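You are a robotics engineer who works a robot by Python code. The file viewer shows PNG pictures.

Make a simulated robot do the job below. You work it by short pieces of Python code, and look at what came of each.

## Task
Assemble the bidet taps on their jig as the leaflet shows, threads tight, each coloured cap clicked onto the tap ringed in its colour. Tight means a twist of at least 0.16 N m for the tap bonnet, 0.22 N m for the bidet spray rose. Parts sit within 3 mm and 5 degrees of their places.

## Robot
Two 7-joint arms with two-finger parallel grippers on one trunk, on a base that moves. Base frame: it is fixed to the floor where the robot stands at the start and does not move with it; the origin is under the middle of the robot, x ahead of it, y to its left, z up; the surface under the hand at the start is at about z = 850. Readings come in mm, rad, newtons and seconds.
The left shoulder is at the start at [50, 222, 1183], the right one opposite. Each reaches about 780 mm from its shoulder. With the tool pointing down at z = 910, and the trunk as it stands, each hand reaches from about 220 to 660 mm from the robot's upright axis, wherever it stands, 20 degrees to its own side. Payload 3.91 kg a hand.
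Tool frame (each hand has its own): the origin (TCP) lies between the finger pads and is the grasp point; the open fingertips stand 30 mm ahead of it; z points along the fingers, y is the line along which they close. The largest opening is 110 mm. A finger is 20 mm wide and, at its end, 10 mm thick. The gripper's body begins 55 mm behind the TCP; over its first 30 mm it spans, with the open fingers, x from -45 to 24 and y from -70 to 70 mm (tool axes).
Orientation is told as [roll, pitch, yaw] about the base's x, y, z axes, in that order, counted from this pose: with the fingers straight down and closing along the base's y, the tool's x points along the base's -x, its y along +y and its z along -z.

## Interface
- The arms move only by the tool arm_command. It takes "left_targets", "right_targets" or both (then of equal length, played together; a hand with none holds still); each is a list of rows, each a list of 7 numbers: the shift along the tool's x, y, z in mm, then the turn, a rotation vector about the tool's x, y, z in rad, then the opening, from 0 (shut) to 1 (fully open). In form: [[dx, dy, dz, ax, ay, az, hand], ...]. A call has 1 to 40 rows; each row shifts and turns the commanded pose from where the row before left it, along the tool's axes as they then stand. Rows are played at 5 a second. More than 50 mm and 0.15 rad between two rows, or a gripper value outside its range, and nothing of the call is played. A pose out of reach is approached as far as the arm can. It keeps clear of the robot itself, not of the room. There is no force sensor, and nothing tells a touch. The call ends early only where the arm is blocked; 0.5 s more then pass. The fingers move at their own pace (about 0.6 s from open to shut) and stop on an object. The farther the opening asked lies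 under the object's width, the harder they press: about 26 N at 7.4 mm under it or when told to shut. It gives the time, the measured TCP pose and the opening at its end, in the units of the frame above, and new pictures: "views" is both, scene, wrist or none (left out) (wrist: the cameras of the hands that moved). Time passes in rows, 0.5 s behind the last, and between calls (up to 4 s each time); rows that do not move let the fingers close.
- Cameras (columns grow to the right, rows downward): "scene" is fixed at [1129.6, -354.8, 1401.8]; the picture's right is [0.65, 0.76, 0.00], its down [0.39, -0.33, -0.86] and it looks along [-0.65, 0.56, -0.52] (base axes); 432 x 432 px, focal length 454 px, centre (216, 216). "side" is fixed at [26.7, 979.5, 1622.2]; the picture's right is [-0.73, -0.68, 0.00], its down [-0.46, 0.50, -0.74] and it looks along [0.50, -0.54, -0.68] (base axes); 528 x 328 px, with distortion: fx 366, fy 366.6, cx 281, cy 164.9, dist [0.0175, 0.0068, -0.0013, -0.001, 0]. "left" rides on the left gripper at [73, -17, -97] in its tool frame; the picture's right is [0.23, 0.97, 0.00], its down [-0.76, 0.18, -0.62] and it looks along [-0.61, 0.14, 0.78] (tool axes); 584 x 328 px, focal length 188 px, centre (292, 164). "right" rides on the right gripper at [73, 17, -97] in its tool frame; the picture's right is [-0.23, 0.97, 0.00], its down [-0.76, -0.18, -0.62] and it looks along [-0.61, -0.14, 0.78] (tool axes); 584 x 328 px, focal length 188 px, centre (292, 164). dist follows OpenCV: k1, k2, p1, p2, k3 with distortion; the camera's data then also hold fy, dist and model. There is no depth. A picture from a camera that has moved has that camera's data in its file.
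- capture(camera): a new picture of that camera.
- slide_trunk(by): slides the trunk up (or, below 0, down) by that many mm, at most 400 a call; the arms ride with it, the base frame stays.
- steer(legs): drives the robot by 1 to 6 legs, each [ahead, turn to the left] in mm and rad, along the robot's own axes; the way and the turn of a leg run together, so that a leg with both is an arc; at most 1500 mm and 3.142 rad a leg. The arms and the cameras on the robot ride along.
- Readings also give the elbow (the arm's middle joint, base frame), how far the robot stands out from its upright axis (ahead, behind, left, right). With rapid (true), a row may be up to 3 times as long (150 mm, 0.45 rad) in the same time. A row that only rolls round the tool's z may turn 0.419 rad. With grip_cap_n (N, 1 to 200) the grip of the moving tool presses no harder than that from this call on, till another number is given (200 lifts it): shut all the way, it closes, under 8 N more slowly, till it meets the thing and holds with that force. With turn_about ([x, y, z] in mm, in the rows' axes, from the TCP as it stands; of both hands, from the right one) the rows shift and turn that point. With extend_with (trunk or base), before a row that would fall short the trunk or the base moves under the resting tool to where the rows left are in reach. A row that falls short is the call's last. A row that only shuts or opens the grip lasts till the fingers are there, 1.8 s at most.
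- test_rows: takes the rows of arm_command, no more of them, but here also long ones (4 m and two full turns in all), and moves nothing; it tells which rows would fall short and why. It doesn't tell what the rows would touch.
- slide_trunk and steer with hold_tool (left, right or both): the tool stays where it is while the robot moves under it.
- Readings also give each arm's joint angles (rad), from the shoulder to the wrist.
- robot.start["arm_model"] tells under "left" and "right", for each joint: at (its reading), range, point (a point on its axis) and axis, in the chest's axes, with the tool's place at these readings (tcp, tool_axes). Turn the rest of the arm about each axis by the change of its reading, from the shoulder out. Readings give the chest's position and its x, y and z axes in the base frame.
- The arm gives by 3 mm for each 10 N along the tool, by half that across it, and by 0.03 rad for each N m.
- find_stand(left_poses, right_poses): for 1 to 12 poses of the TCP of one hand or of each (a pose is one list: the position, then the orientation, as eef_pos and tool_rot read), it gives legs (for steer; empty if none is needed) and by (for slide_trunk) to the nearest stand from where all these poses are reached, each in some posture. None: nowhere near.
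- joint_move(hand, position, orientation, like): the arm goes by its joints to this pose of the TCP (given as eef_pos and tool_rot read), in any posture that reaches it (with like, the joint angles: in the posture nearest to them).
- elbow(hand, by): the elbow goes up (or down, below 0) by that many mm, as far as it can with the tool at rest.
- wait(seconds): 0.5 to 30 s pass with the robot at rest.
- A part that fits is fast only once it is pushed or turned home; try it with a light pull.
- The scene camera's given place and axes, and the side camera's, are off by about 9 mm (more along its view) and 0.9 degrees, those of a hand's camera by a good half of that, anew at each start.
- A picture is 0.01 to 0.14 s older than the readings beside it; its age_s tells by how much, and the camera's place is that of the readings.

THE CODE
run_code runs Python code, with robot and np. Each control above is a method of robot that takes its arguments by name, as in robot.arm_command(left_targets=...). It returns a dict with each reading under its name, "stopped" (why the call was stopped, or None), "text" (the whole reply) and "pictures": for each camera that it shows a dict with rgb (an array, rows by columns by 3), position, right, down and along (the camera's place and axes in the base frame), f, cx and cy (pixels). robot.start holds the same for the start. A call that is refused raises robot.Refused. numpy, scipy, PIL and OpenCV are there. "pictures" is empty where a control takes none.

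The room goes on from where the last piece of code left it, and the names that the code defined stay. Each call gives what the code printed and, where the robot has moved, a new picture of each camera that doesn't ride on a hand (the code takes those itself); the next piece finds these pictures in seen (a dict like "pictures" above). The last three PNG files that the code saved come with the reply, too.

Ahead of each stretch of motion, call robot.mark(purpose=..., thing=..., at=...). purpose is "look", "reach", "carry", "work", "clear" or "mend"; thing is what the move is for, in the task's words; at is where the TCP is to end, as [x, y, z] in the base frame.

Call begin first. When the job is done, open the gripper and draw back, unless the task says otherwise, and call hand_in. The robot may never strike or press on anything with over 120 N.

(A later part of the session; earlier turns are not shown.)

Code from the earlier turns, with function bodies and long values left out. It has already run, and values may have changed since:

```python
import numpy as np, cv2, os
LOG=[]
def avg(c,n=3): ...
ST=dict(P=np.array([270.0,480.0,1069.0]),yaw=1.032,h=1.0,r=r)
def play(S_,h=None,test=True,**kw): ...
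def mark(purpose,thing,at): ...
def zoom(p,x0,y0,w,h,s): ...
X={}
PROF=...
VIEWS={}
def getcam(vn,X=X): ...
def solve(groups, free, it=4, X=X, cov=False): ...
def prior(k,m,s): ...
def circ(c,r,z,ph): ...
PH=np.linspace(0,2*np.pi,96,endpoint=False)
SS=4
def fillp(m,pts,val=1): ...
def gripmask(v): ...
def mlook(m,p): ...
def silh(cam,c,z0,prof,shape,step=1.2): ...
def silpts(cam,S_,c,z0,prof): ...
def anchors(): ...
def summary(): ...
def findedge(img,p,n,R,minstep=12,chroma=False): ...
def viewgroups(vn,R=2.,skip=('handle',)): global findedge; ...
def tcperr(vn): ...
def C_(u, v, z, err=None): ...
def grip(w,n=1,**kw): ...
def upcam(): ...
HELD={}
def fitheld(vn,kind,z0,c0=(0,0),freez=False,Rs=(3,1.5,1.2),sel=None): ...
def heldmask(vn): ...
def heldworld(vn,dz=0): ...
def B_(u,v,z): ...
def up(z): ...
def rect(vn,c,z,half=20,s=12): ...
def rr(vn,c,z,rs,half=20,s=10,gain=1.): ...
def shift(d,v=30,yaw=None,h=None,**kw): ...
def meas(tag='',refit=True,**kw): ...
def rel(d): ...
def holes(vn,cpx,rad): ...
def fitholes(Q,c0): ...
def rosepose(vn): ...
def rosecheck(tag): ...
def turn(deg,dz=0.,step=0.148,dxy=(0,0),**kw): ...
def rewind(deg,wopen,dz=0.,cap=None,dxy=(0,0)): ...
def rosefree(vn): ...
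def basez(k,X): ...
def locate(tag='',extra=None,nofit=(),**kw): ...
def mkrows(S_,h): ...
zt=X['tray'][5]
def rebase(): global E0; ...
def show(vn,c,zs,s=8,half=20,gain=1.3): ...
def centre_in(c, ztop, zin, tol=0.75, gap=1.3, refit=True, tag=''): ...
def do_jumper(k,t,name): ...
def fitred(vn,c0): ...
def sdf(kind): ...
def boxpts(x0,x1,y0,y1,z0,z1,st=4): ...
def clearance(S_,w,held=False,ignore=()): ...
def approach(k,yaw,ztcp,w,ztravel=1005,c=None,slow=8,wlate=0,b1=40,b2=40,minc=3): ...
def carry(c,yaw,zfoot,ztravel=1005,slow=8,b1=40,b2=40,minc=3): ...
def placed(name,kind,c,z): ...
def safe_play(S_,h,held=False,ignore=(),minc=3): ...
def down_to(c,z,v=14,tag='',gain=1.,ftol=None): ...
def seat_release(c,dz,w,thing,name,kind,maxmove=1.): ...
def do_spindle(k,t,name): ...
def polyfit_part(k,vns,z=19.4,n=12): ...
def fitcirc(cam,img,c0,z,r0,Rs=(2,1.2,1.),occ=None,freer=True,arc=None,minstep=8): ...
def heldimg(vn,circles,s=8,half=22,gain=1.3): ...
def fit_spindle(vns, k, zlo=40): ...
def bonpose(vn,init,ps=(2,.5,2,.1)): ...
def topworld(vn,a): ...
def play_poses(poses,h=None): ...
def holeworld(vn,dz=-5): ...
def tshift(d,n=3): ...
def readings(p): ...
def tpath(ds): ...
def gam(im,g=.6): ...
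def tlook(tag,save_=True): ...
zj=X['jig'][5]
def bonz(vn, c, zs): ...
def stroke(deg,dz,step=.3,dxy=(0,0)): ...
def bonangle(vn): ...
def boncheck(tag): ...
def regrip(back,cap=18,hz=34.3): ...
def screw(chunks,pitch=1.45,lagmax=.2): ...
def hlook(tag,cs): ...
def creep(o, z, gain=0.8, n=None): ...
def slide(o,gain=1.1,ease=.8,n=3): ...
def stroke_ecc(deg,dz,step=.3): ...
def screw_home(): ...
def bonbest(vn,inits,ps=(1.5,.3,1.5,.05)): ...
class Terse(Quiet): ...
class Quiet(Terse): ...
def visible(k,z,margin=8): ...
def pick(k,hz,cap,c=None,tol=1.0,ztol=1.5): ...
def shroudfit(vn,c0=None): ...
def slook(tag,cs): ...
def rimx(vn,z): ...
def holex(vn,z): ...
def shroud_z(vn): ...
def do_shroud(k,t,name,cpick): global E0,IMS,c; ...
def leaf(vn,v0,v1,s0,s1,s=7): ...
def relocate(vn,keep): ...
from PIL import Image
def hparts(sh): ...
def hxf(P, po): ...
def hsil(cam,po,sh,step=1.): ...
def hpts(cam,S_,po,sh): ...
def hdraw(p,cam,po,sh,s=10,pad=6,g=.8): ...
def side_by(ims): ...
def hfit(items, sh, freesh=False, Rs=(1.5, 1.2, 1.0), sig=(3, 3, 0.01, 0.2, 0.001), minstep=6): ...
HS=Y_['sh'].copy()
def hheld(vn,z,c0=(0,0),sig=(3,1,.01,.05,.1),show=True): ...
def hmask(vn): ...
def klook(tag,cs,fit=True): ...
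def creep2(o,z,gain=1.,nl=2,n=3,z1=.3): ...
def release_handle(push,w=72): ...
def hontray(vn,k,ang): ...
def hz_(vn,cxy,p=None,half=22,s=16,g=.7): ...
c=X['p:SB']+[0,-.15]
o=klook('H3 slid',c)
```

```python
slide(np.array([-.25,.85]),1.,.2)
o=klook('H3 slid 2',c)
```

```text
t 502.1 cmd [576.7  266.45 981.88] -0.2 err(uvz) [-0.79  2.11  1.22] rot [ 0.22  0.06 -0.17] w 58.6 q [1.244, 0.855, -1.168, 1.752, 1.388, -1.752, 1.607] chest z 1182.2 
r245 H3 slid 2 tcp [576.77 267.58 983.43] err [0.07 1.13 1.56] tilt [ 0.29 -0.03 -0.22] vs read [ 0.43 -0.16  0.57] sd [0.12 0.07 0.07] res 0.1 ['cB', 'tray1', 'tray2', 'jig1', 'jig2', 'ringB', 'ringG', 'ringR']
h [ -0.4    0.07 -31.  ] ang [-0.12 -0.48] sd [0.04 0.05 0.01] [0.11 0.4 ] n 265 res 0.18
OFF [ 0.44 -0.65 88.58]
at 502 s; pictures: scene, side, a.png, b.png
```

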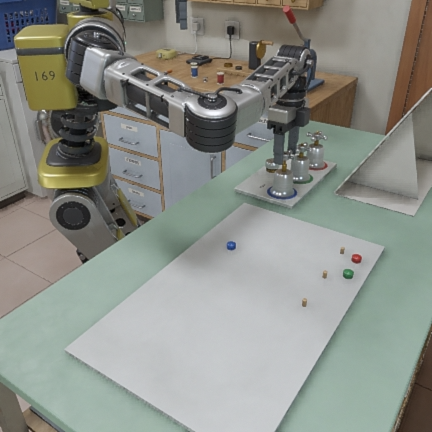

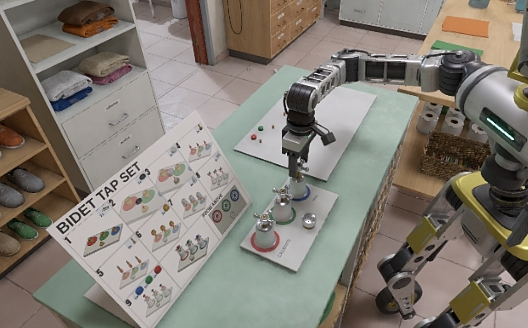

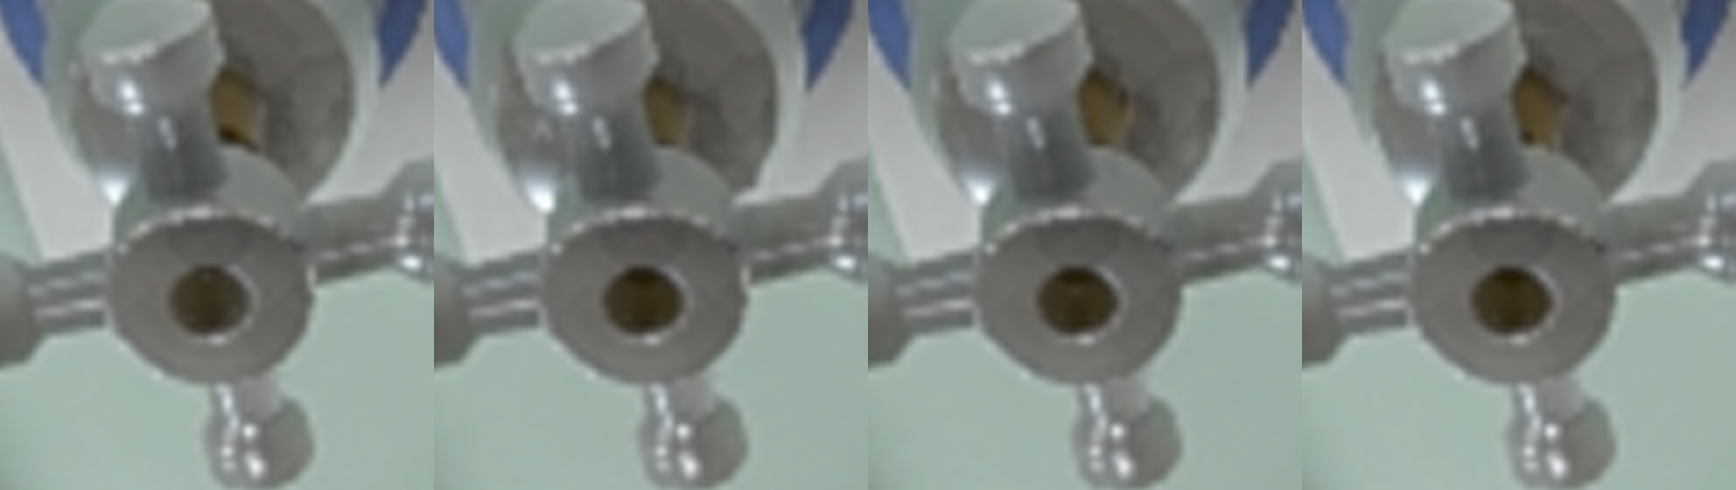

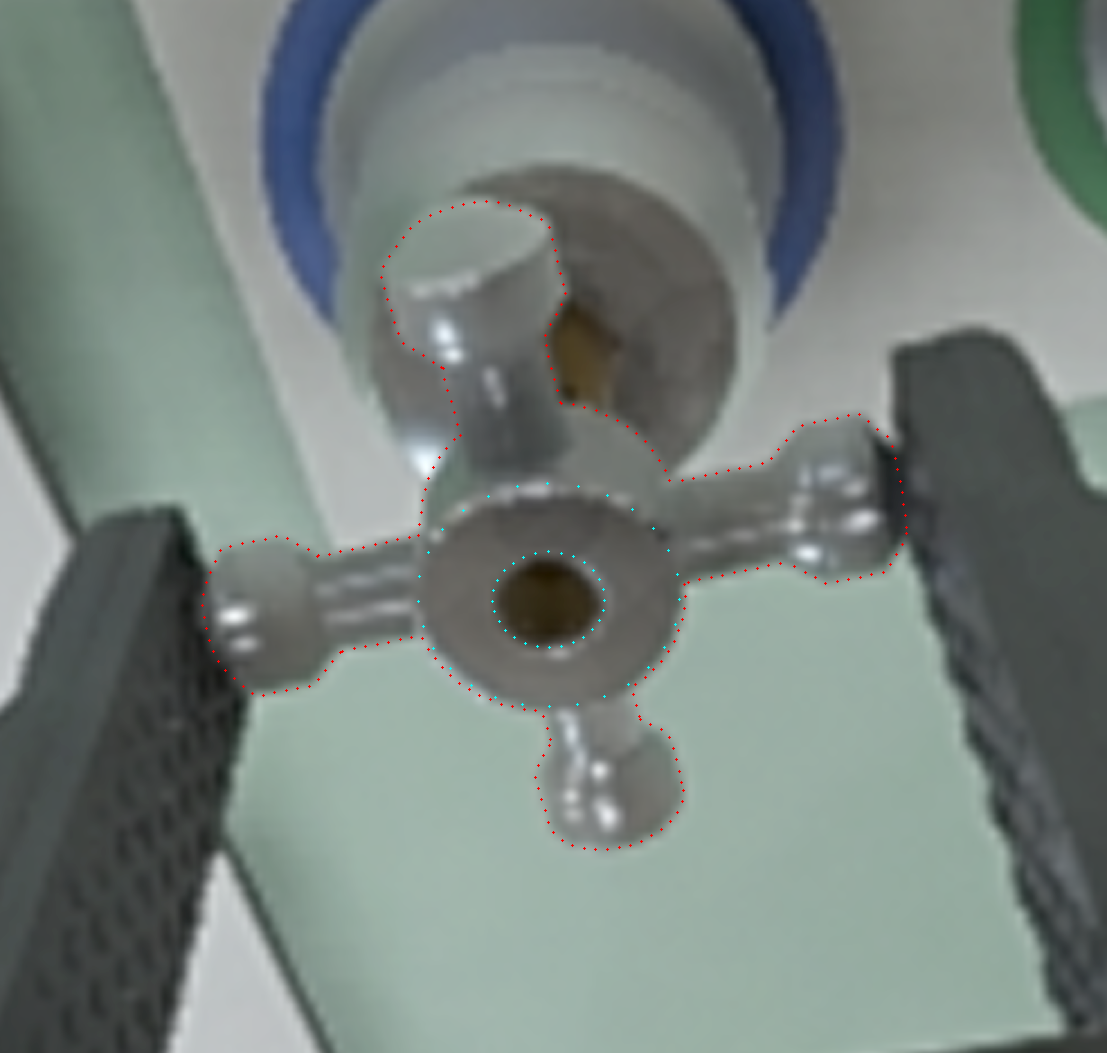

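```python
def shank(vn,cs,p=None,s=20):
    cam=getcam(vn);x0,y0=285,100;im=zoom(p or VIEWS[vn]['p'],x0,y0,22,54,s).astype(float)
    im=np.clip((im/150)**.8*255,0,255).astype(np.uint8)
    ph=np.linspace(0,2*np.pi,40,endpoint=False)
    for r_,z,col in[(5.87,57.6,(0,255,255)),(5.87,74,(255,0,0)),(2.5,95.,(0,255,0))]:
        for a in cam.proj(circ(cs,r_,zj+z,ph)): cv2.circle(im,(int(round((a[0]-x0)*s-.5)),int(round((a[1]-y0)*s-.5))),1,col,-1)
    return im
p=avg('right',12)
Image.fromarray(side_by([shank('r242',c),shank('r243',c),shank('r244',c),shank('r245',c,p)])).save('a.png')
Image.fromarray(side_by([shank('r241',c),shank('r216',X['p:SR']),shank('r217',X['p:SR']),shank('r233',X['p:SG'])])).save('b.png')
```

```text
at 502 s; pictures: a.png, b.png
```

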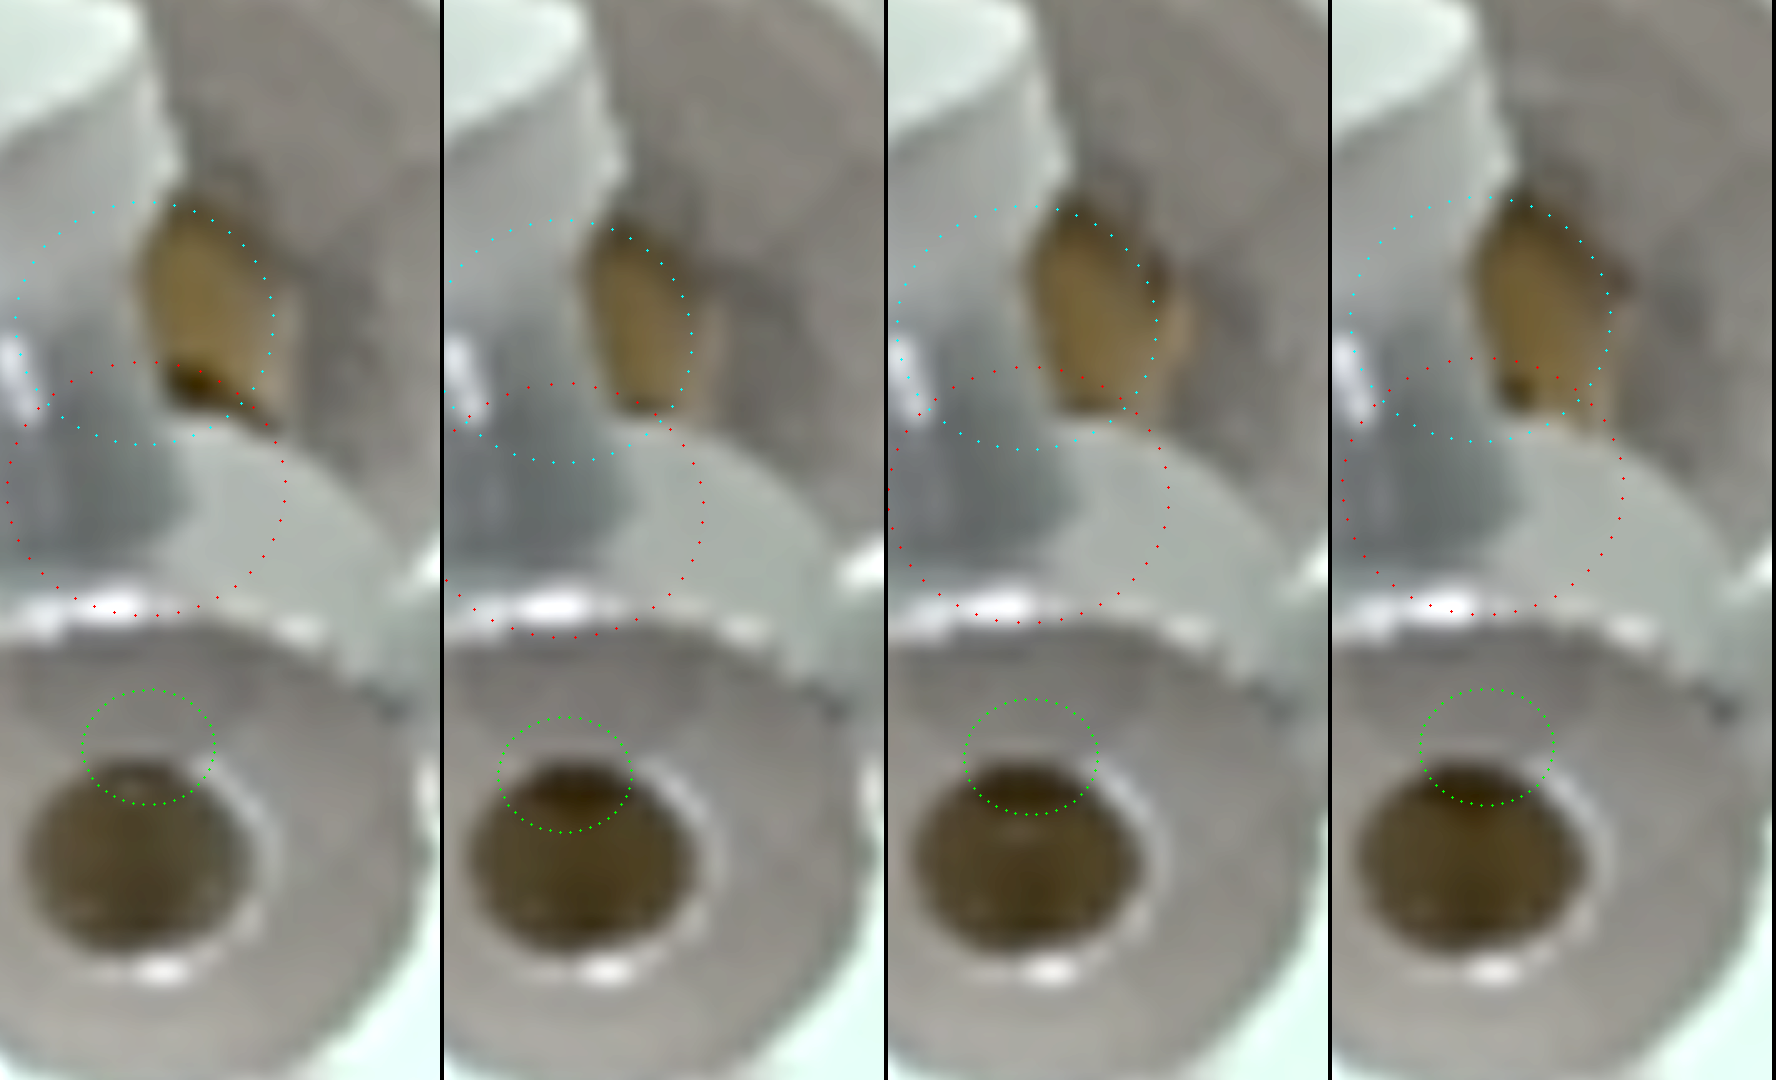

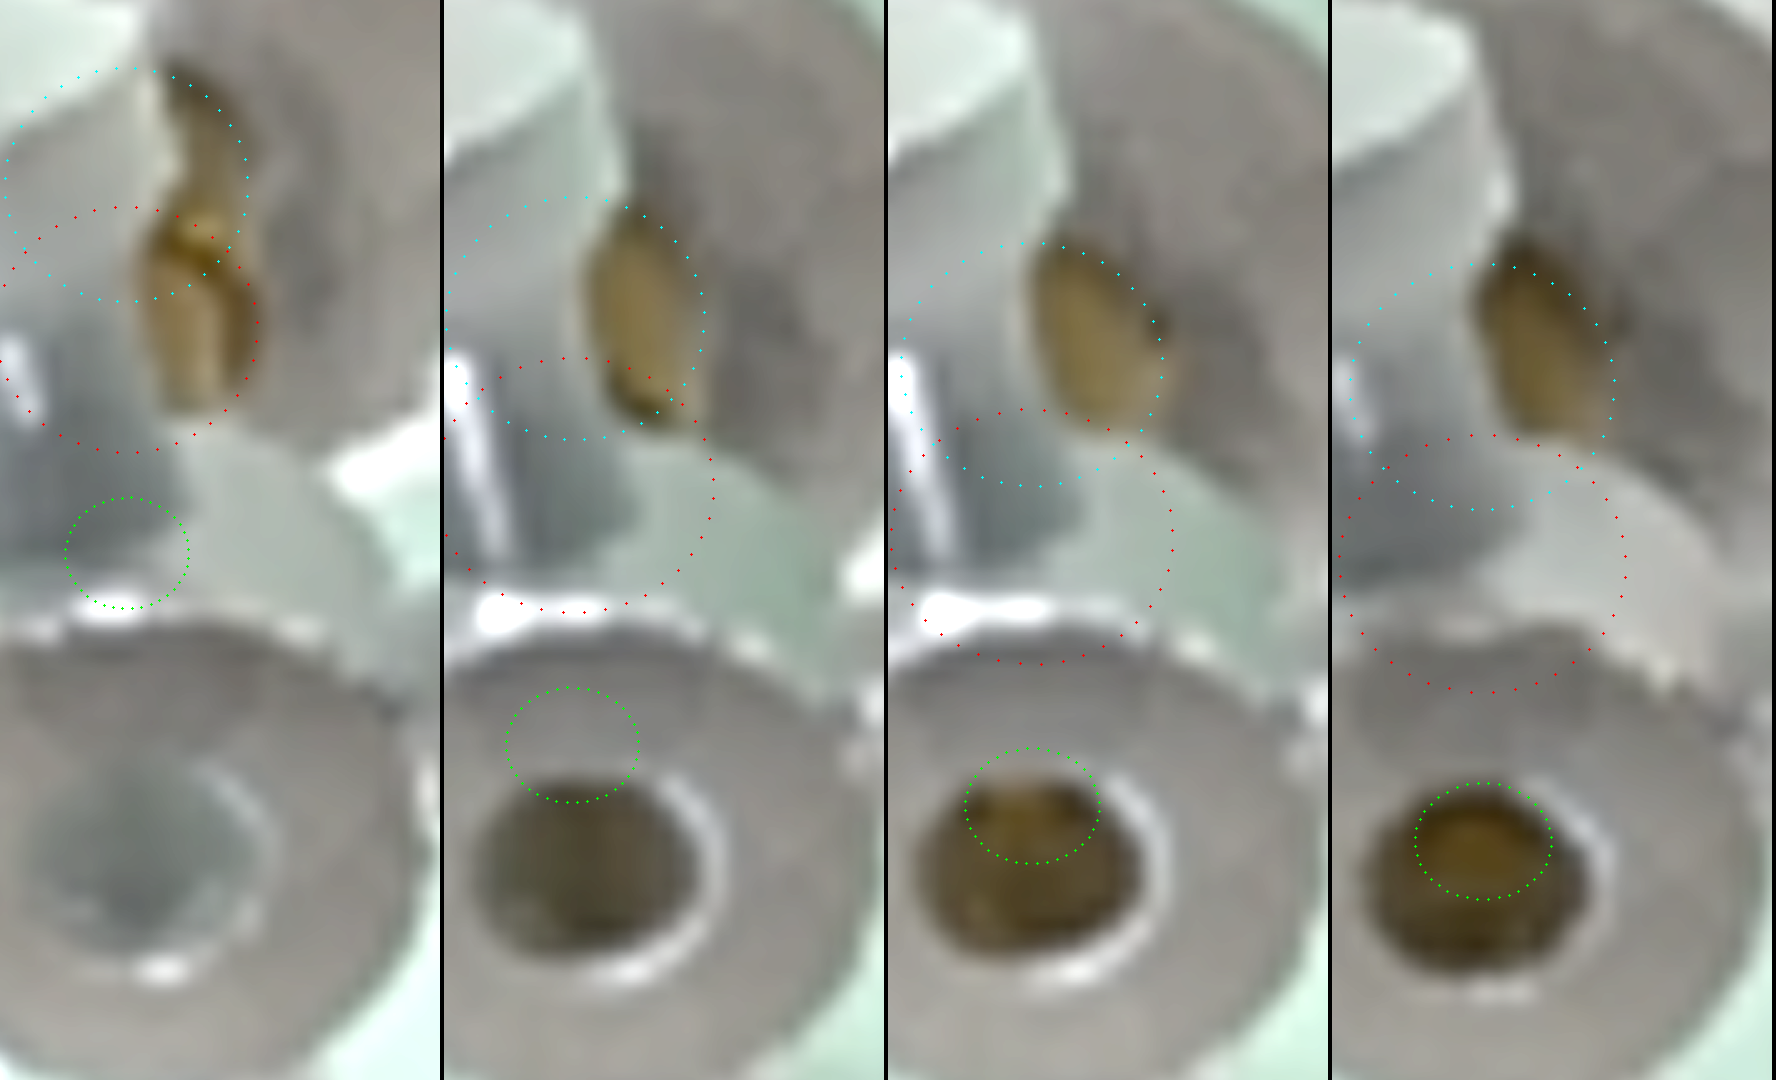

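```python
slide(np.array([-.25,.25]),1.,.8)
o=klook('H3 slid 3',c)
Image.fromarray(side_by([shank('r244',c),shank('r245',c,p),shank(ST['vn'],c)])).save('b.png')
```

```text
t 503.2 cmd [576.95 266.2  982.68] -0.2 err(uvz) [-0.48  0.24 -0.68] rot [ 0.11  0.03 -0.17] w 58.6 q [1.243, 0.855, -1.168, 1.752, 1.386, -1.751, 1.606] chest z 1182.1 
r246 H3 slid 3 tcp [577.19 266.76 981.82] err [ 0.24  0.56 -0.86] tilt [ 0.19 -0.02 -0.24] vs read [ 0.29  0.43 -0.18] sd [0.12 0.07 0.07] res 0.1 ['cB', 'tray1', 'tray2', 'jig1', 'jig2', 'ringB', 'ringG', 'ringR']
h [ -0.4    0.05 -31.  ] ang [-0.11 -0.43] sd [0.04 0.05 0.01] [0.11 0.4 ] n 264 res 0.19
OFF [ 0.86 -1.52 86.97]
at 503 s; pictures: scene, side, a.png, b.png
```

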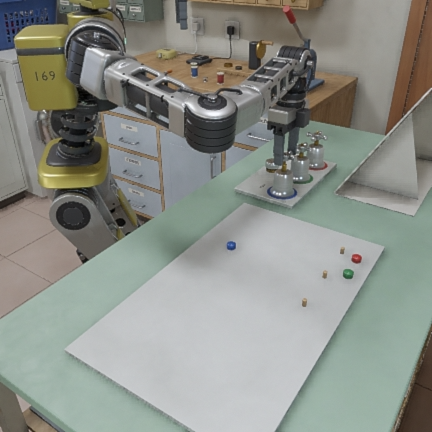

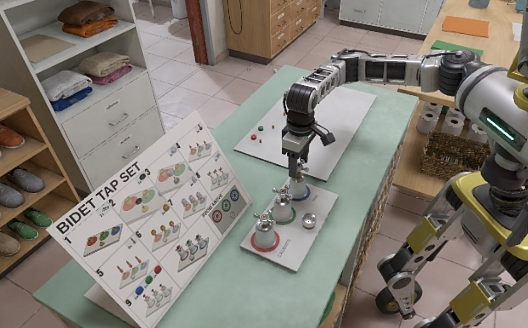

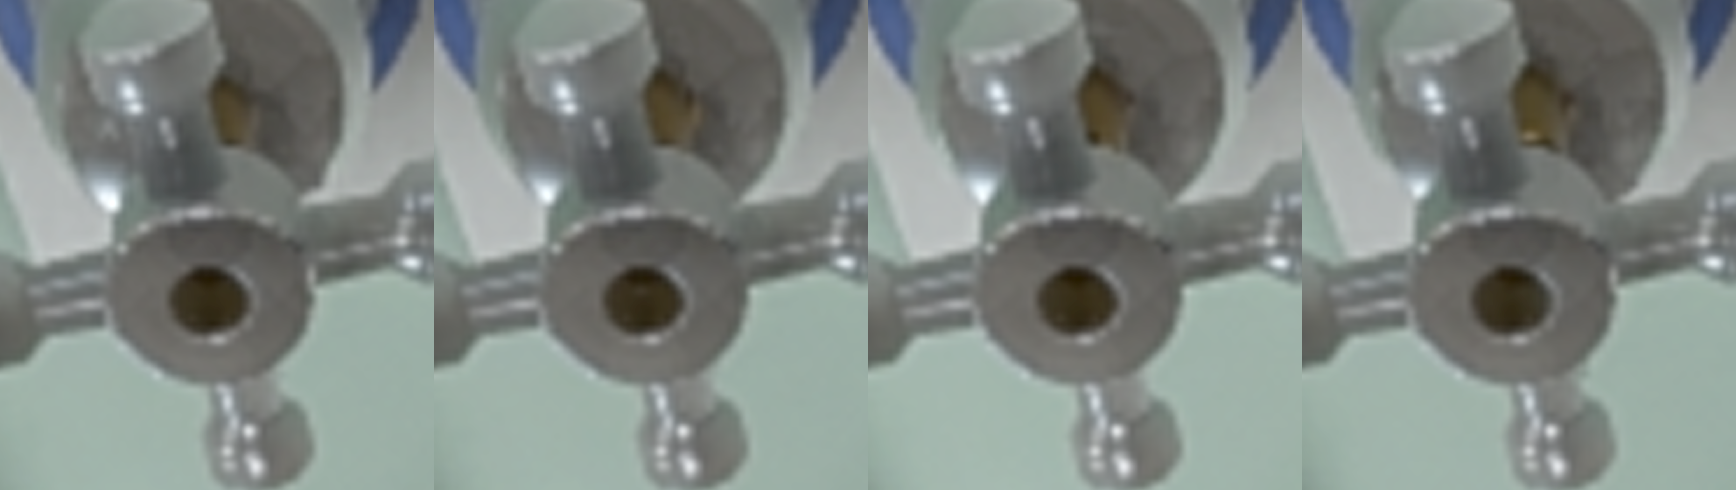

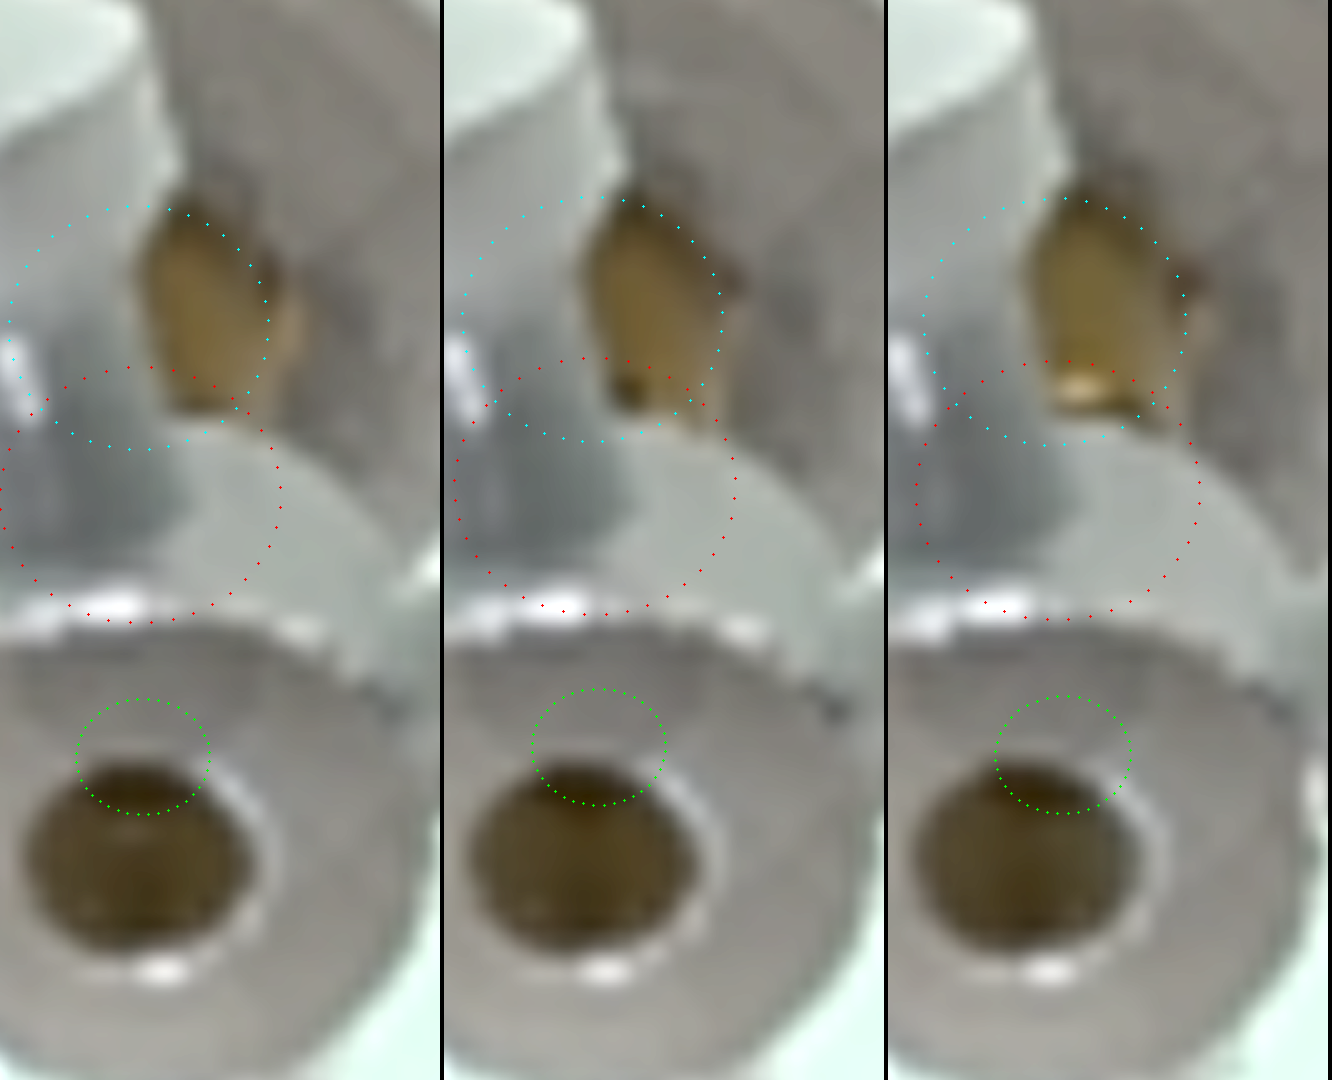

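```python
mark('carry','cross handle',B_(*c,zj+74+31))
d=np.array([-o[0]*.75,-o[1]*.75,82.5-o[2]])
play([np.r_[rel([d[0]*l,d[1]*l,d[2]*q]),ST['yaw']] for l,q in[(.2,.25),(.6,.55),(1,.85),(1,1)]])
o=klook('H3 sliding',c)
if o[2]<84.3:
    creep(o,69.,.5)
    o=klook('H3 seat',c)
```

```text
t 504.2 cmd [576.3  267.34 978.21] -0.2 err(uvz) [ 0.3   0.72 -0.11] rot [ 0.11  0.03 -0.17] w 58.6 q [1.236, 0.853, -1.171, 1.751, 1.379, -1.744, 1.606] chest z 1182.2 
r247 H3 sliding tcp [576.93 267.58 978.12] err [ 0.63  0.24 -0.08] tilt [ 0.22 -0.04 -0.25] vs read [0.37 0.15 0.03] sd [0.12 0.07 0.07] res 0.11 ['cB', 'tray1', 'tray2', 'jig1', 'jig2', 'ringB', 'ringG', 'ringR']
h [ -0.42   0.04 -31.  ] ang [-0.08 -0.3 ] sd [0.04 0.05 0.01] [0.11 0.39] n 268 res 0.18
OFF [ 0.61 -0.69 83.27]
t 505.8 cmd [576.   267.68 963.93] -0.2 err(uvz) [-0.28  0.93  5.57] rot [ 0.24  0.   -0.29] w 58.5 q [1.216, 0.85, -1.176, 1.747, 1.361, -1.724, 1.604] chest z 1183.4 
r248 H3 seat tcp [576.09 268.38 969.03] err [0.09 0.69 5.09] tilt [ 0.3  -0.15 -0.26] vs read [ 0.17 -0.02 -0.75] sd [0.11 0.06 0.06] res 0.1 ['cB', 'tray1', 'tray2', 'jig1', 'jig2', 'ringB', 'ringG', 'ringR']
h [ -0.39   0.03 -31.  ] ang [0.02 0.05] sd [0.04 0.04 0.01] [0.11 0.38] n 271 res 0.17
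OFF [-0.18  0.16 74.17]
at 506 s; pictures: scene, side, a.png, b.png
```

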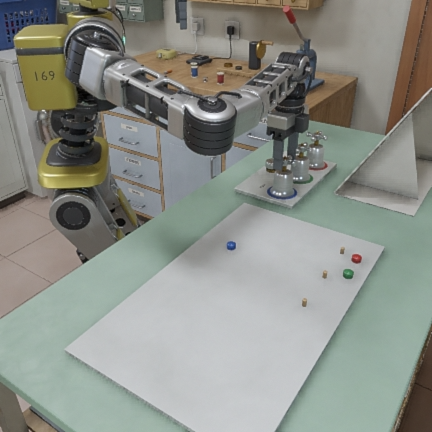

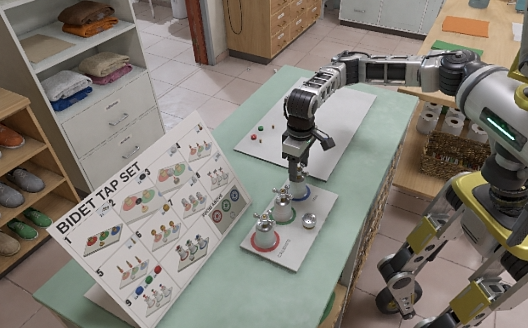

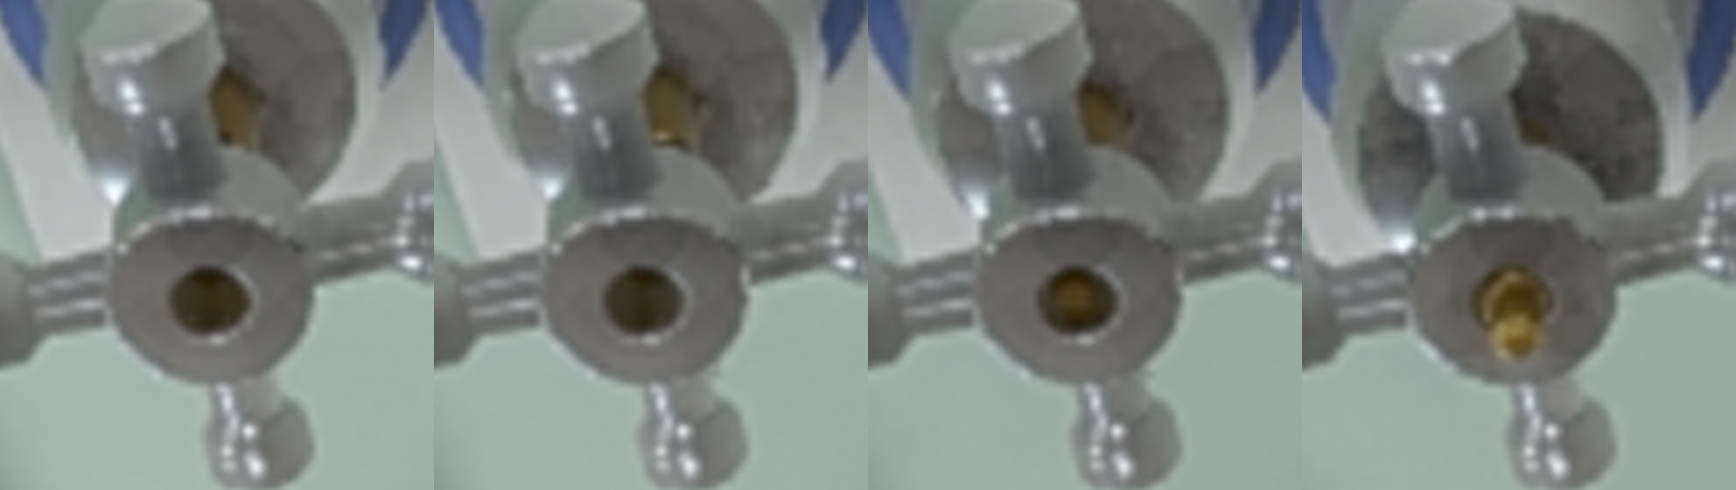

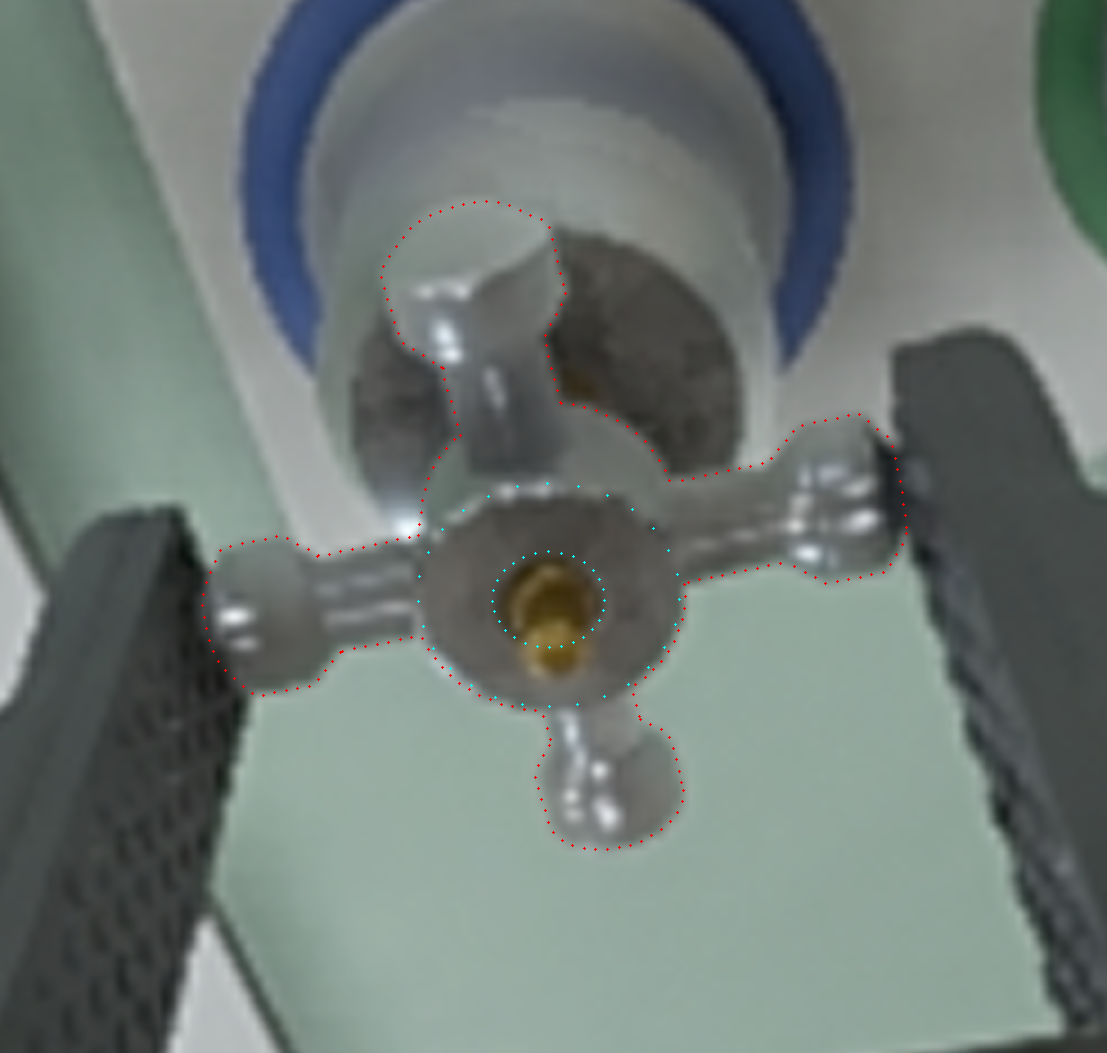

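```python
release_handle(5.0)
placed('HB','handle',c,74.3)
vn=locate('HB released')
cam=getcam(vn);Y_=hfit(([(cam,VIEWS[vn]['img'],gripmask(VIEWS[vn]),'h')],dict(h=np.r_[c,zj+74.3,0,0])),HS,Rs=(2,1.5,1.2),sig=(2,2,.01,.1,.1))
rebase()
Image.fromarray(gam(zoom(LOG[-1],0,0,584,328,2),.8)).save('c.png')
def tipview(vn,cs,half=9,s=22,g=.75,p=None):
    cam=getcam(vn);q=cam.proj(np.r_[cs,zj+91][None])[0];x0,y0=np.round(q-half);im=gam(zoom(p or VIEWS[vn]['p'],x0,y0,2*half,2*half,s),g).copy()
    ph=np.linspace(0,2*np.pi,40,endpoint=False)
    for r_,z,col in[(3.68,88.45,(255,0,0)),(2.54,95.,(0,255,0))]:
        for a in cam.proj(circ(cs,r_,zj+z,ph)): cv2.circle(im,(int(round((a[0]-x0)*s-.5)),int(round((a[1]-y0)*s-.5))),1,col,-1)
    return im
for k in['SR','SG','SB']: print(k,[a for a in visible(k,zj+92,4) if int(a[0][1:])>220])
Image.fromarray(side_by([tipview('r221',X['p:SR']),tipview('r236',X['p:SG']),tipview(vn,X['p:SB'])])).save('a.png')
```

```text
t 506.8 cmd [576.   267.68 968.93] -0.2 err(uvz) [-2.16  0.52 -0.83] rot [ 0.24  0.   -0.17] w 72.4 q [1.215, 0.852, -1.176, 1.754, 1.361, -1.726, 1.609] chest z 1182.7 
r249 HB released tcp [575.28 268.01 968.51] err [-0.72  0.32 -0.42] tilt [ 0.25 -0.15 -0.26] vs read [ 0.92 -0.09  0.2 ] sd [0.11 0.06 0.06] res 0.1 ['cB', 'tray1', 'tray2', 'jig1', 'jig2', 'ringB', 'ringG', 'ringR']
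h [575.57 268.49 938.15] ang [-0.43 -0.44] sd [0.04 0.04 0.01] [0.11 0.41] n 306 res 0.2
SR [('r221', 132, [0.64, -0.14]), ('r235', 153, [0.66, 0.71]), ('r236', 153, [0.65, 0.71]), ('r234', 154, [0.66, 0.71]), ('r233', 160, [0.6, 0.65]), ('r232', 164, [0.57, 0.62]), ('r231', 165, [0.57, 0.6]), ('r225', 174, [0.53, 0.55]), ('r230', 175, [0.54, 0.57]), ('r241', 233, [0.5, 1.23])]
SG [('r236', 133, [0.65, -0.15]), ('r248', 153, [0.65, 0.71]), ('r249', 153, [0.66, 0.71]), ('r247', 160, [0.59, 0.66]), ('r243', 163, [0.58, 0.62]), ('r246', 163, [0.57, 0.65]), ('r244', 164, [0.57, 0.63]), ('r245', 164, [0.56, 0.63]), ('r242', 165, [0.56, 0.62]), ('r221', 172, [0.63, -1.0]), ('r241', 175, [0.5, 0.56])]
SB [('r249', 132, [0.65, -0.15]), ('r235', 172, [0.65, -1.01]), ('r236', 172, [0.65, -1.01]), ('r234', 173, [0.66, -1.01]), ('r233', 179, [0.6, -0.93]), ('r232', 183, [0.56, -0.89]), ('r231', 185, [0.56, -0.89]), ('r230', 192, [0.53, -0.81]), ('r225', 193, [0.52, -0.82]), ('r221', 244, [0.63, -1.86])]
at 507 s; pictures: scene, side, c.png, a.png
```

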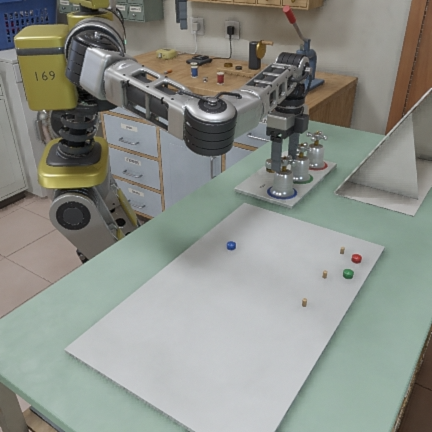

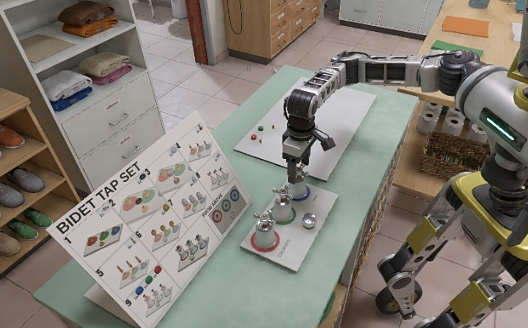

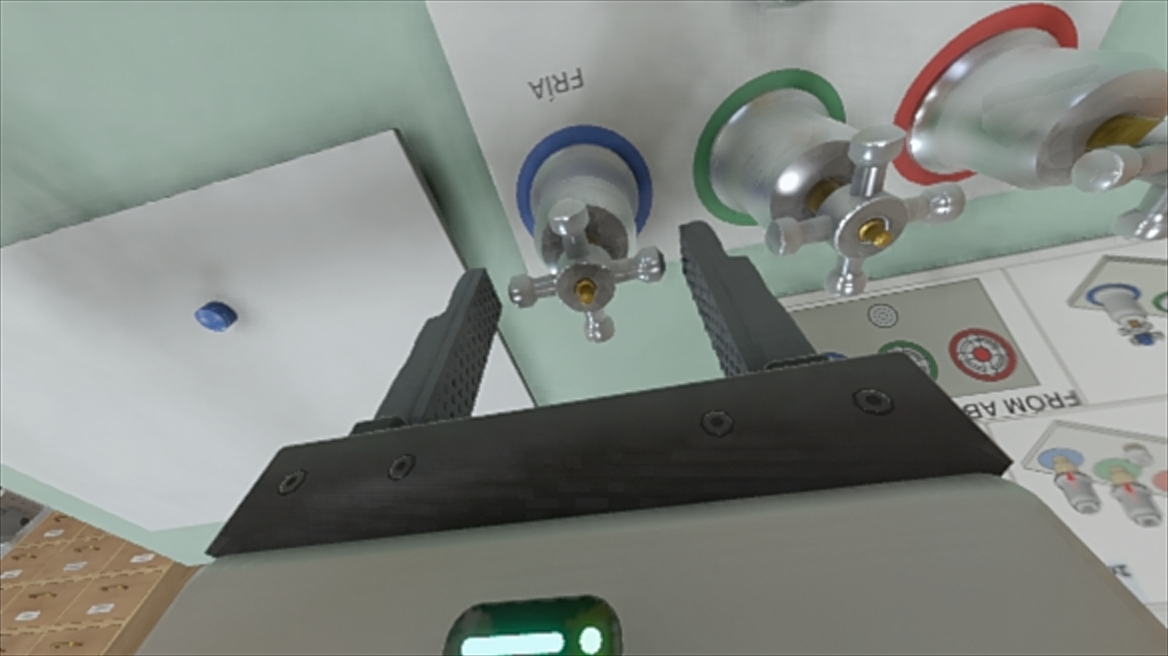

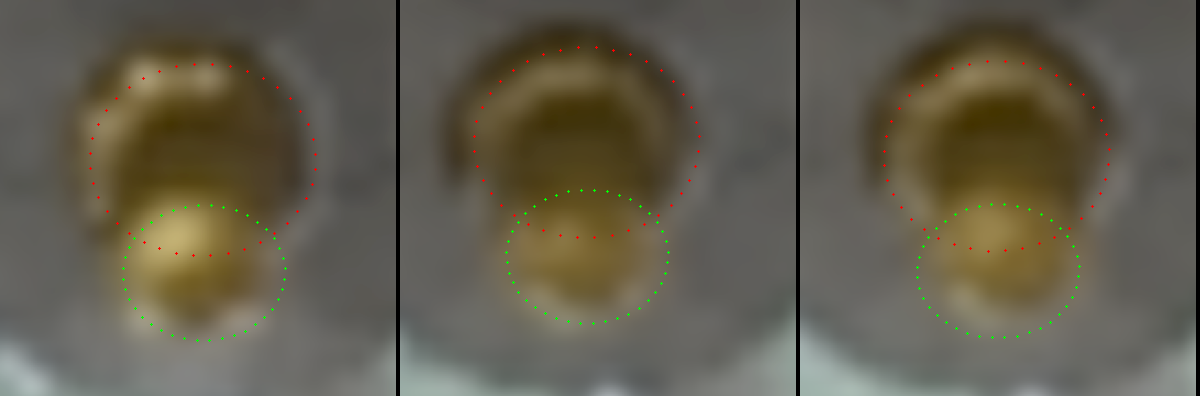

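```python
TP=np.array([[2.54,0],[2.54,5.9],[2.2,6.6],[1.6,6.95]])
def fittip(vns,c0,freez=False,z0=None,imgs=None):
    Y_={'c':np.array(c0,float),'z':np.array([zj+88.45 if z0 is None else z0]),'b':np.zeros(1)}
    for R in(1.5,1.2,1.):
        G=[prior('c',c0,[1.5,1.5]),prior('b',[0],[.3])]
        for i,vn in enumerate(vns):
            cam=getcam(vn);s=silh(cam,Y_['c'],Y_['z'][0],TP,(328,584),.5)
            if s is None: continue
            S_=s[0];h=TP[S_[:,0].astype(int),1]*(1-S_[:,4])+TP[S_[:,2].astype(int),1]*S_[:,4]
            p=S_[:,5:7];n=S_[:,7:9];base=cam.proj(circ(Y_['c'],4.6,Y_['z'][0]-.8,PH));m=np.zeros((328*SS,584*SS),np.uint8);fillp(m,cv2.convexHull(base.astype(np.float32))[:,0])
            ok=(h>1)&(mlook(m,p+n*.7)==0)&(mlook(gripmask(VIEWS[vn]),p)==0);S_,p,n=S_[ok],p[ok],n[ok]
            if len(S_)<6: continue
            im=VIEWS[vn]['img'] if imgs is None else imgs[i];y=(im[...,0]*.5+im[...,1]*.5-im[...,2])[...,None].repeat(3,2)
            d,ok=findedge(y,p,n,R,6);S_=S_[ok];e=(p+n*d[:,None])[ok];n=n[ok]
            G.append((['c','z','b'],(lambda cam,S_,e,n:lambda Y_:(((silpts(cam,S_,Y_['c'],Y_['z'][0],TP)-e)*n).sum(1)+Y_['b'][0])/.25)(cam,S_,e,n),1.5,.15))
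        s=solve(G,['c','b']+(['z'] if freez else []),3,X=Y_,cov=True)
    print('tip',np.round(Y_['c']-c0,2),'z',np.round(Y_['z']-zj,2),'b',Y_['b'],'sd',s['c'],'views',len(G)-2);return Y_['c']
for k,sets in[('SR',[['r221'],['r235','r236','r234'],['r233','r232','r231'],['r225','r230']]),('SG',[['r236'],['r248','r249'],['r247','r243','r246'],['r242','r241']]),('SB',[['r249']])]:
    print(k)
    for s_ in sets: fittip(s_,X['p:'+k])
    if k!='SB': fittip(sum(sets,[]),X['p:'+k],True)
Image.fromarray(side_by([tipview('r236',X['p:SR'],11,18),tipview('r230',X['p:SR'],11,18),tipview('r249',X['p:SG'],11,18),tipview('r241',X['p:SG'],11,18)])).save('a.png')
```

```text
SR
tip [-0.43 -0.5 ] z [88.45] b [-0.37] sd [0.22 0.12] views 1
tip [ 0.01 -0.21] z [88.45] b [-0.57] sd [0.07 0.07] views 3
tip [-0.13 -0.35] z [88.45] b [-0.52] sd [0.08 0.08] views 3
tip [-0.1  -0.33] z [88.45] b [-0.48] sd [0.12 0.11] views 2
tip [-0.25 -0.49] z [88.8] b [-0.59] sd [0.09 0.09] views 9
SG
tip [-0.05 -0.32] z [88.45] b [-0.26] sd [0.2  0.11] views 1
tip [-0.01 -0.2 ] z [88.45] b [-0.53] sd [0.09 0.08] views 2
tip [-0.04 -0.21] z [88.45] b [-0.53] sd [0.08 0.08] views 3
tip [-0.07 -0.19] z [88.45] b [-0.43] sd [0.11 0.1 ] views 2
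tip [-0.14 -0.33] z [88.67] b [-0.53] sd [0.08 0.08] views 8
SB
tip [-0.62  0.3 ] z [88.45] b [-0.29] sd [0.2  0.11] views 1
at 507 s; pictures: a.png
```

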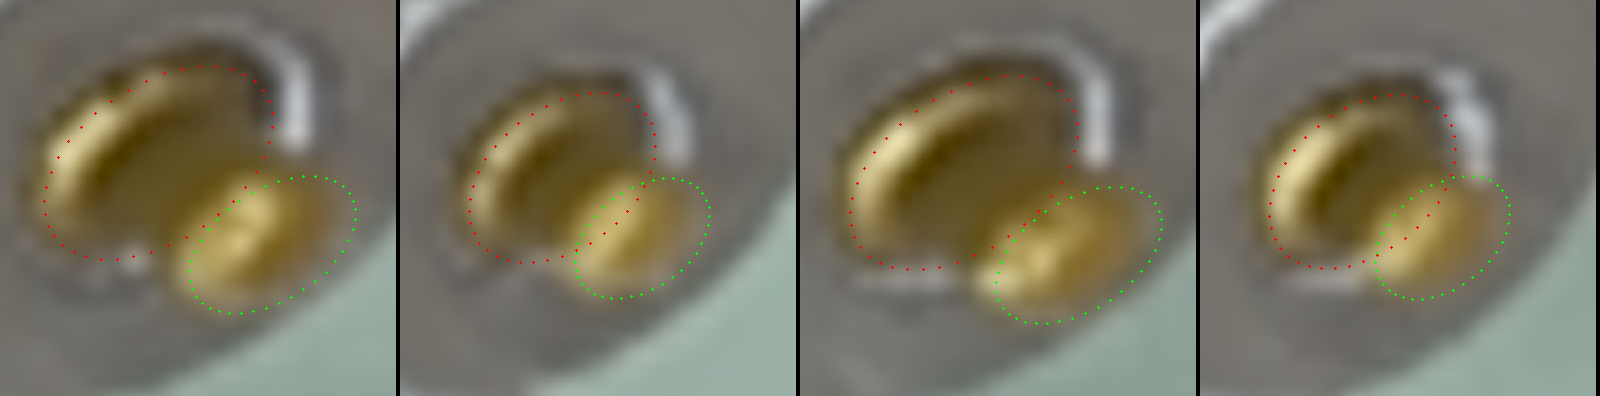

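```python
TIP={'R':X['p:SR']+[-.25,-.45],'G':X['p:SG']+[-.1,-.3],'B':X['p:SB']+[-.5,.25]}
mark('reach','red cap',B_(*X['p:cR'],zt+32.5))
approach('cR',0,zt+30+17,34,ztravel=1010,b1=22,b2=60,wlate=36)
vn=locate('cR hover')
print(X['p:cR'],X['k:cap'],PROF['cap'][1](X['k:cap']))
Image.fromarray(gam(zoom(LOG[-1],0,0,584,328,2),.8)).save('c.png')
Image.fromarray(side_by([gam(zoom(LOG[-1],262,105,62,60,12),.75),gam(rr(vn,X['p:cR'],zt+9.5,[9.4],15,24,1.))])).save('a.png')
```

```text
clear {'HB': 8.1, 'cR': 10.6, 'HG': 16.8, 'cG': 19.0}
t 510.2 cmd [817.78 105.76 904.79] 0.0 err(uvz) [ 0.9  -1.35 -1.19] rot [-0.02  0.06  0.08] w 34.7 q [1.227, 0.888, -1.173, 0.707, 1.337, -1.491, 0.546] chest z 1182.6 
r250 cR hover tcp [819.55 104.51 903.9 ] err [ 1.77 -1.26 -0.89] tilt [0.   0.07 0.02] vs read [ 0.94 -0.18  0.35] sd [0.1  0.07 0.1 ] res 0.09 ['cR', 'cG', 'tray1', 'tray3']
[817.78 105.76] [9.4  9.66 5.   9.5 ] [(np.float64(9.4004790261394), 0), (np.float64(9.4004790261394), np.float64(9.662790816198717)), (np.float64(5.0), np.float64(9.5))]
at 510 s; pictures: scene, side, c.png, a.png
```

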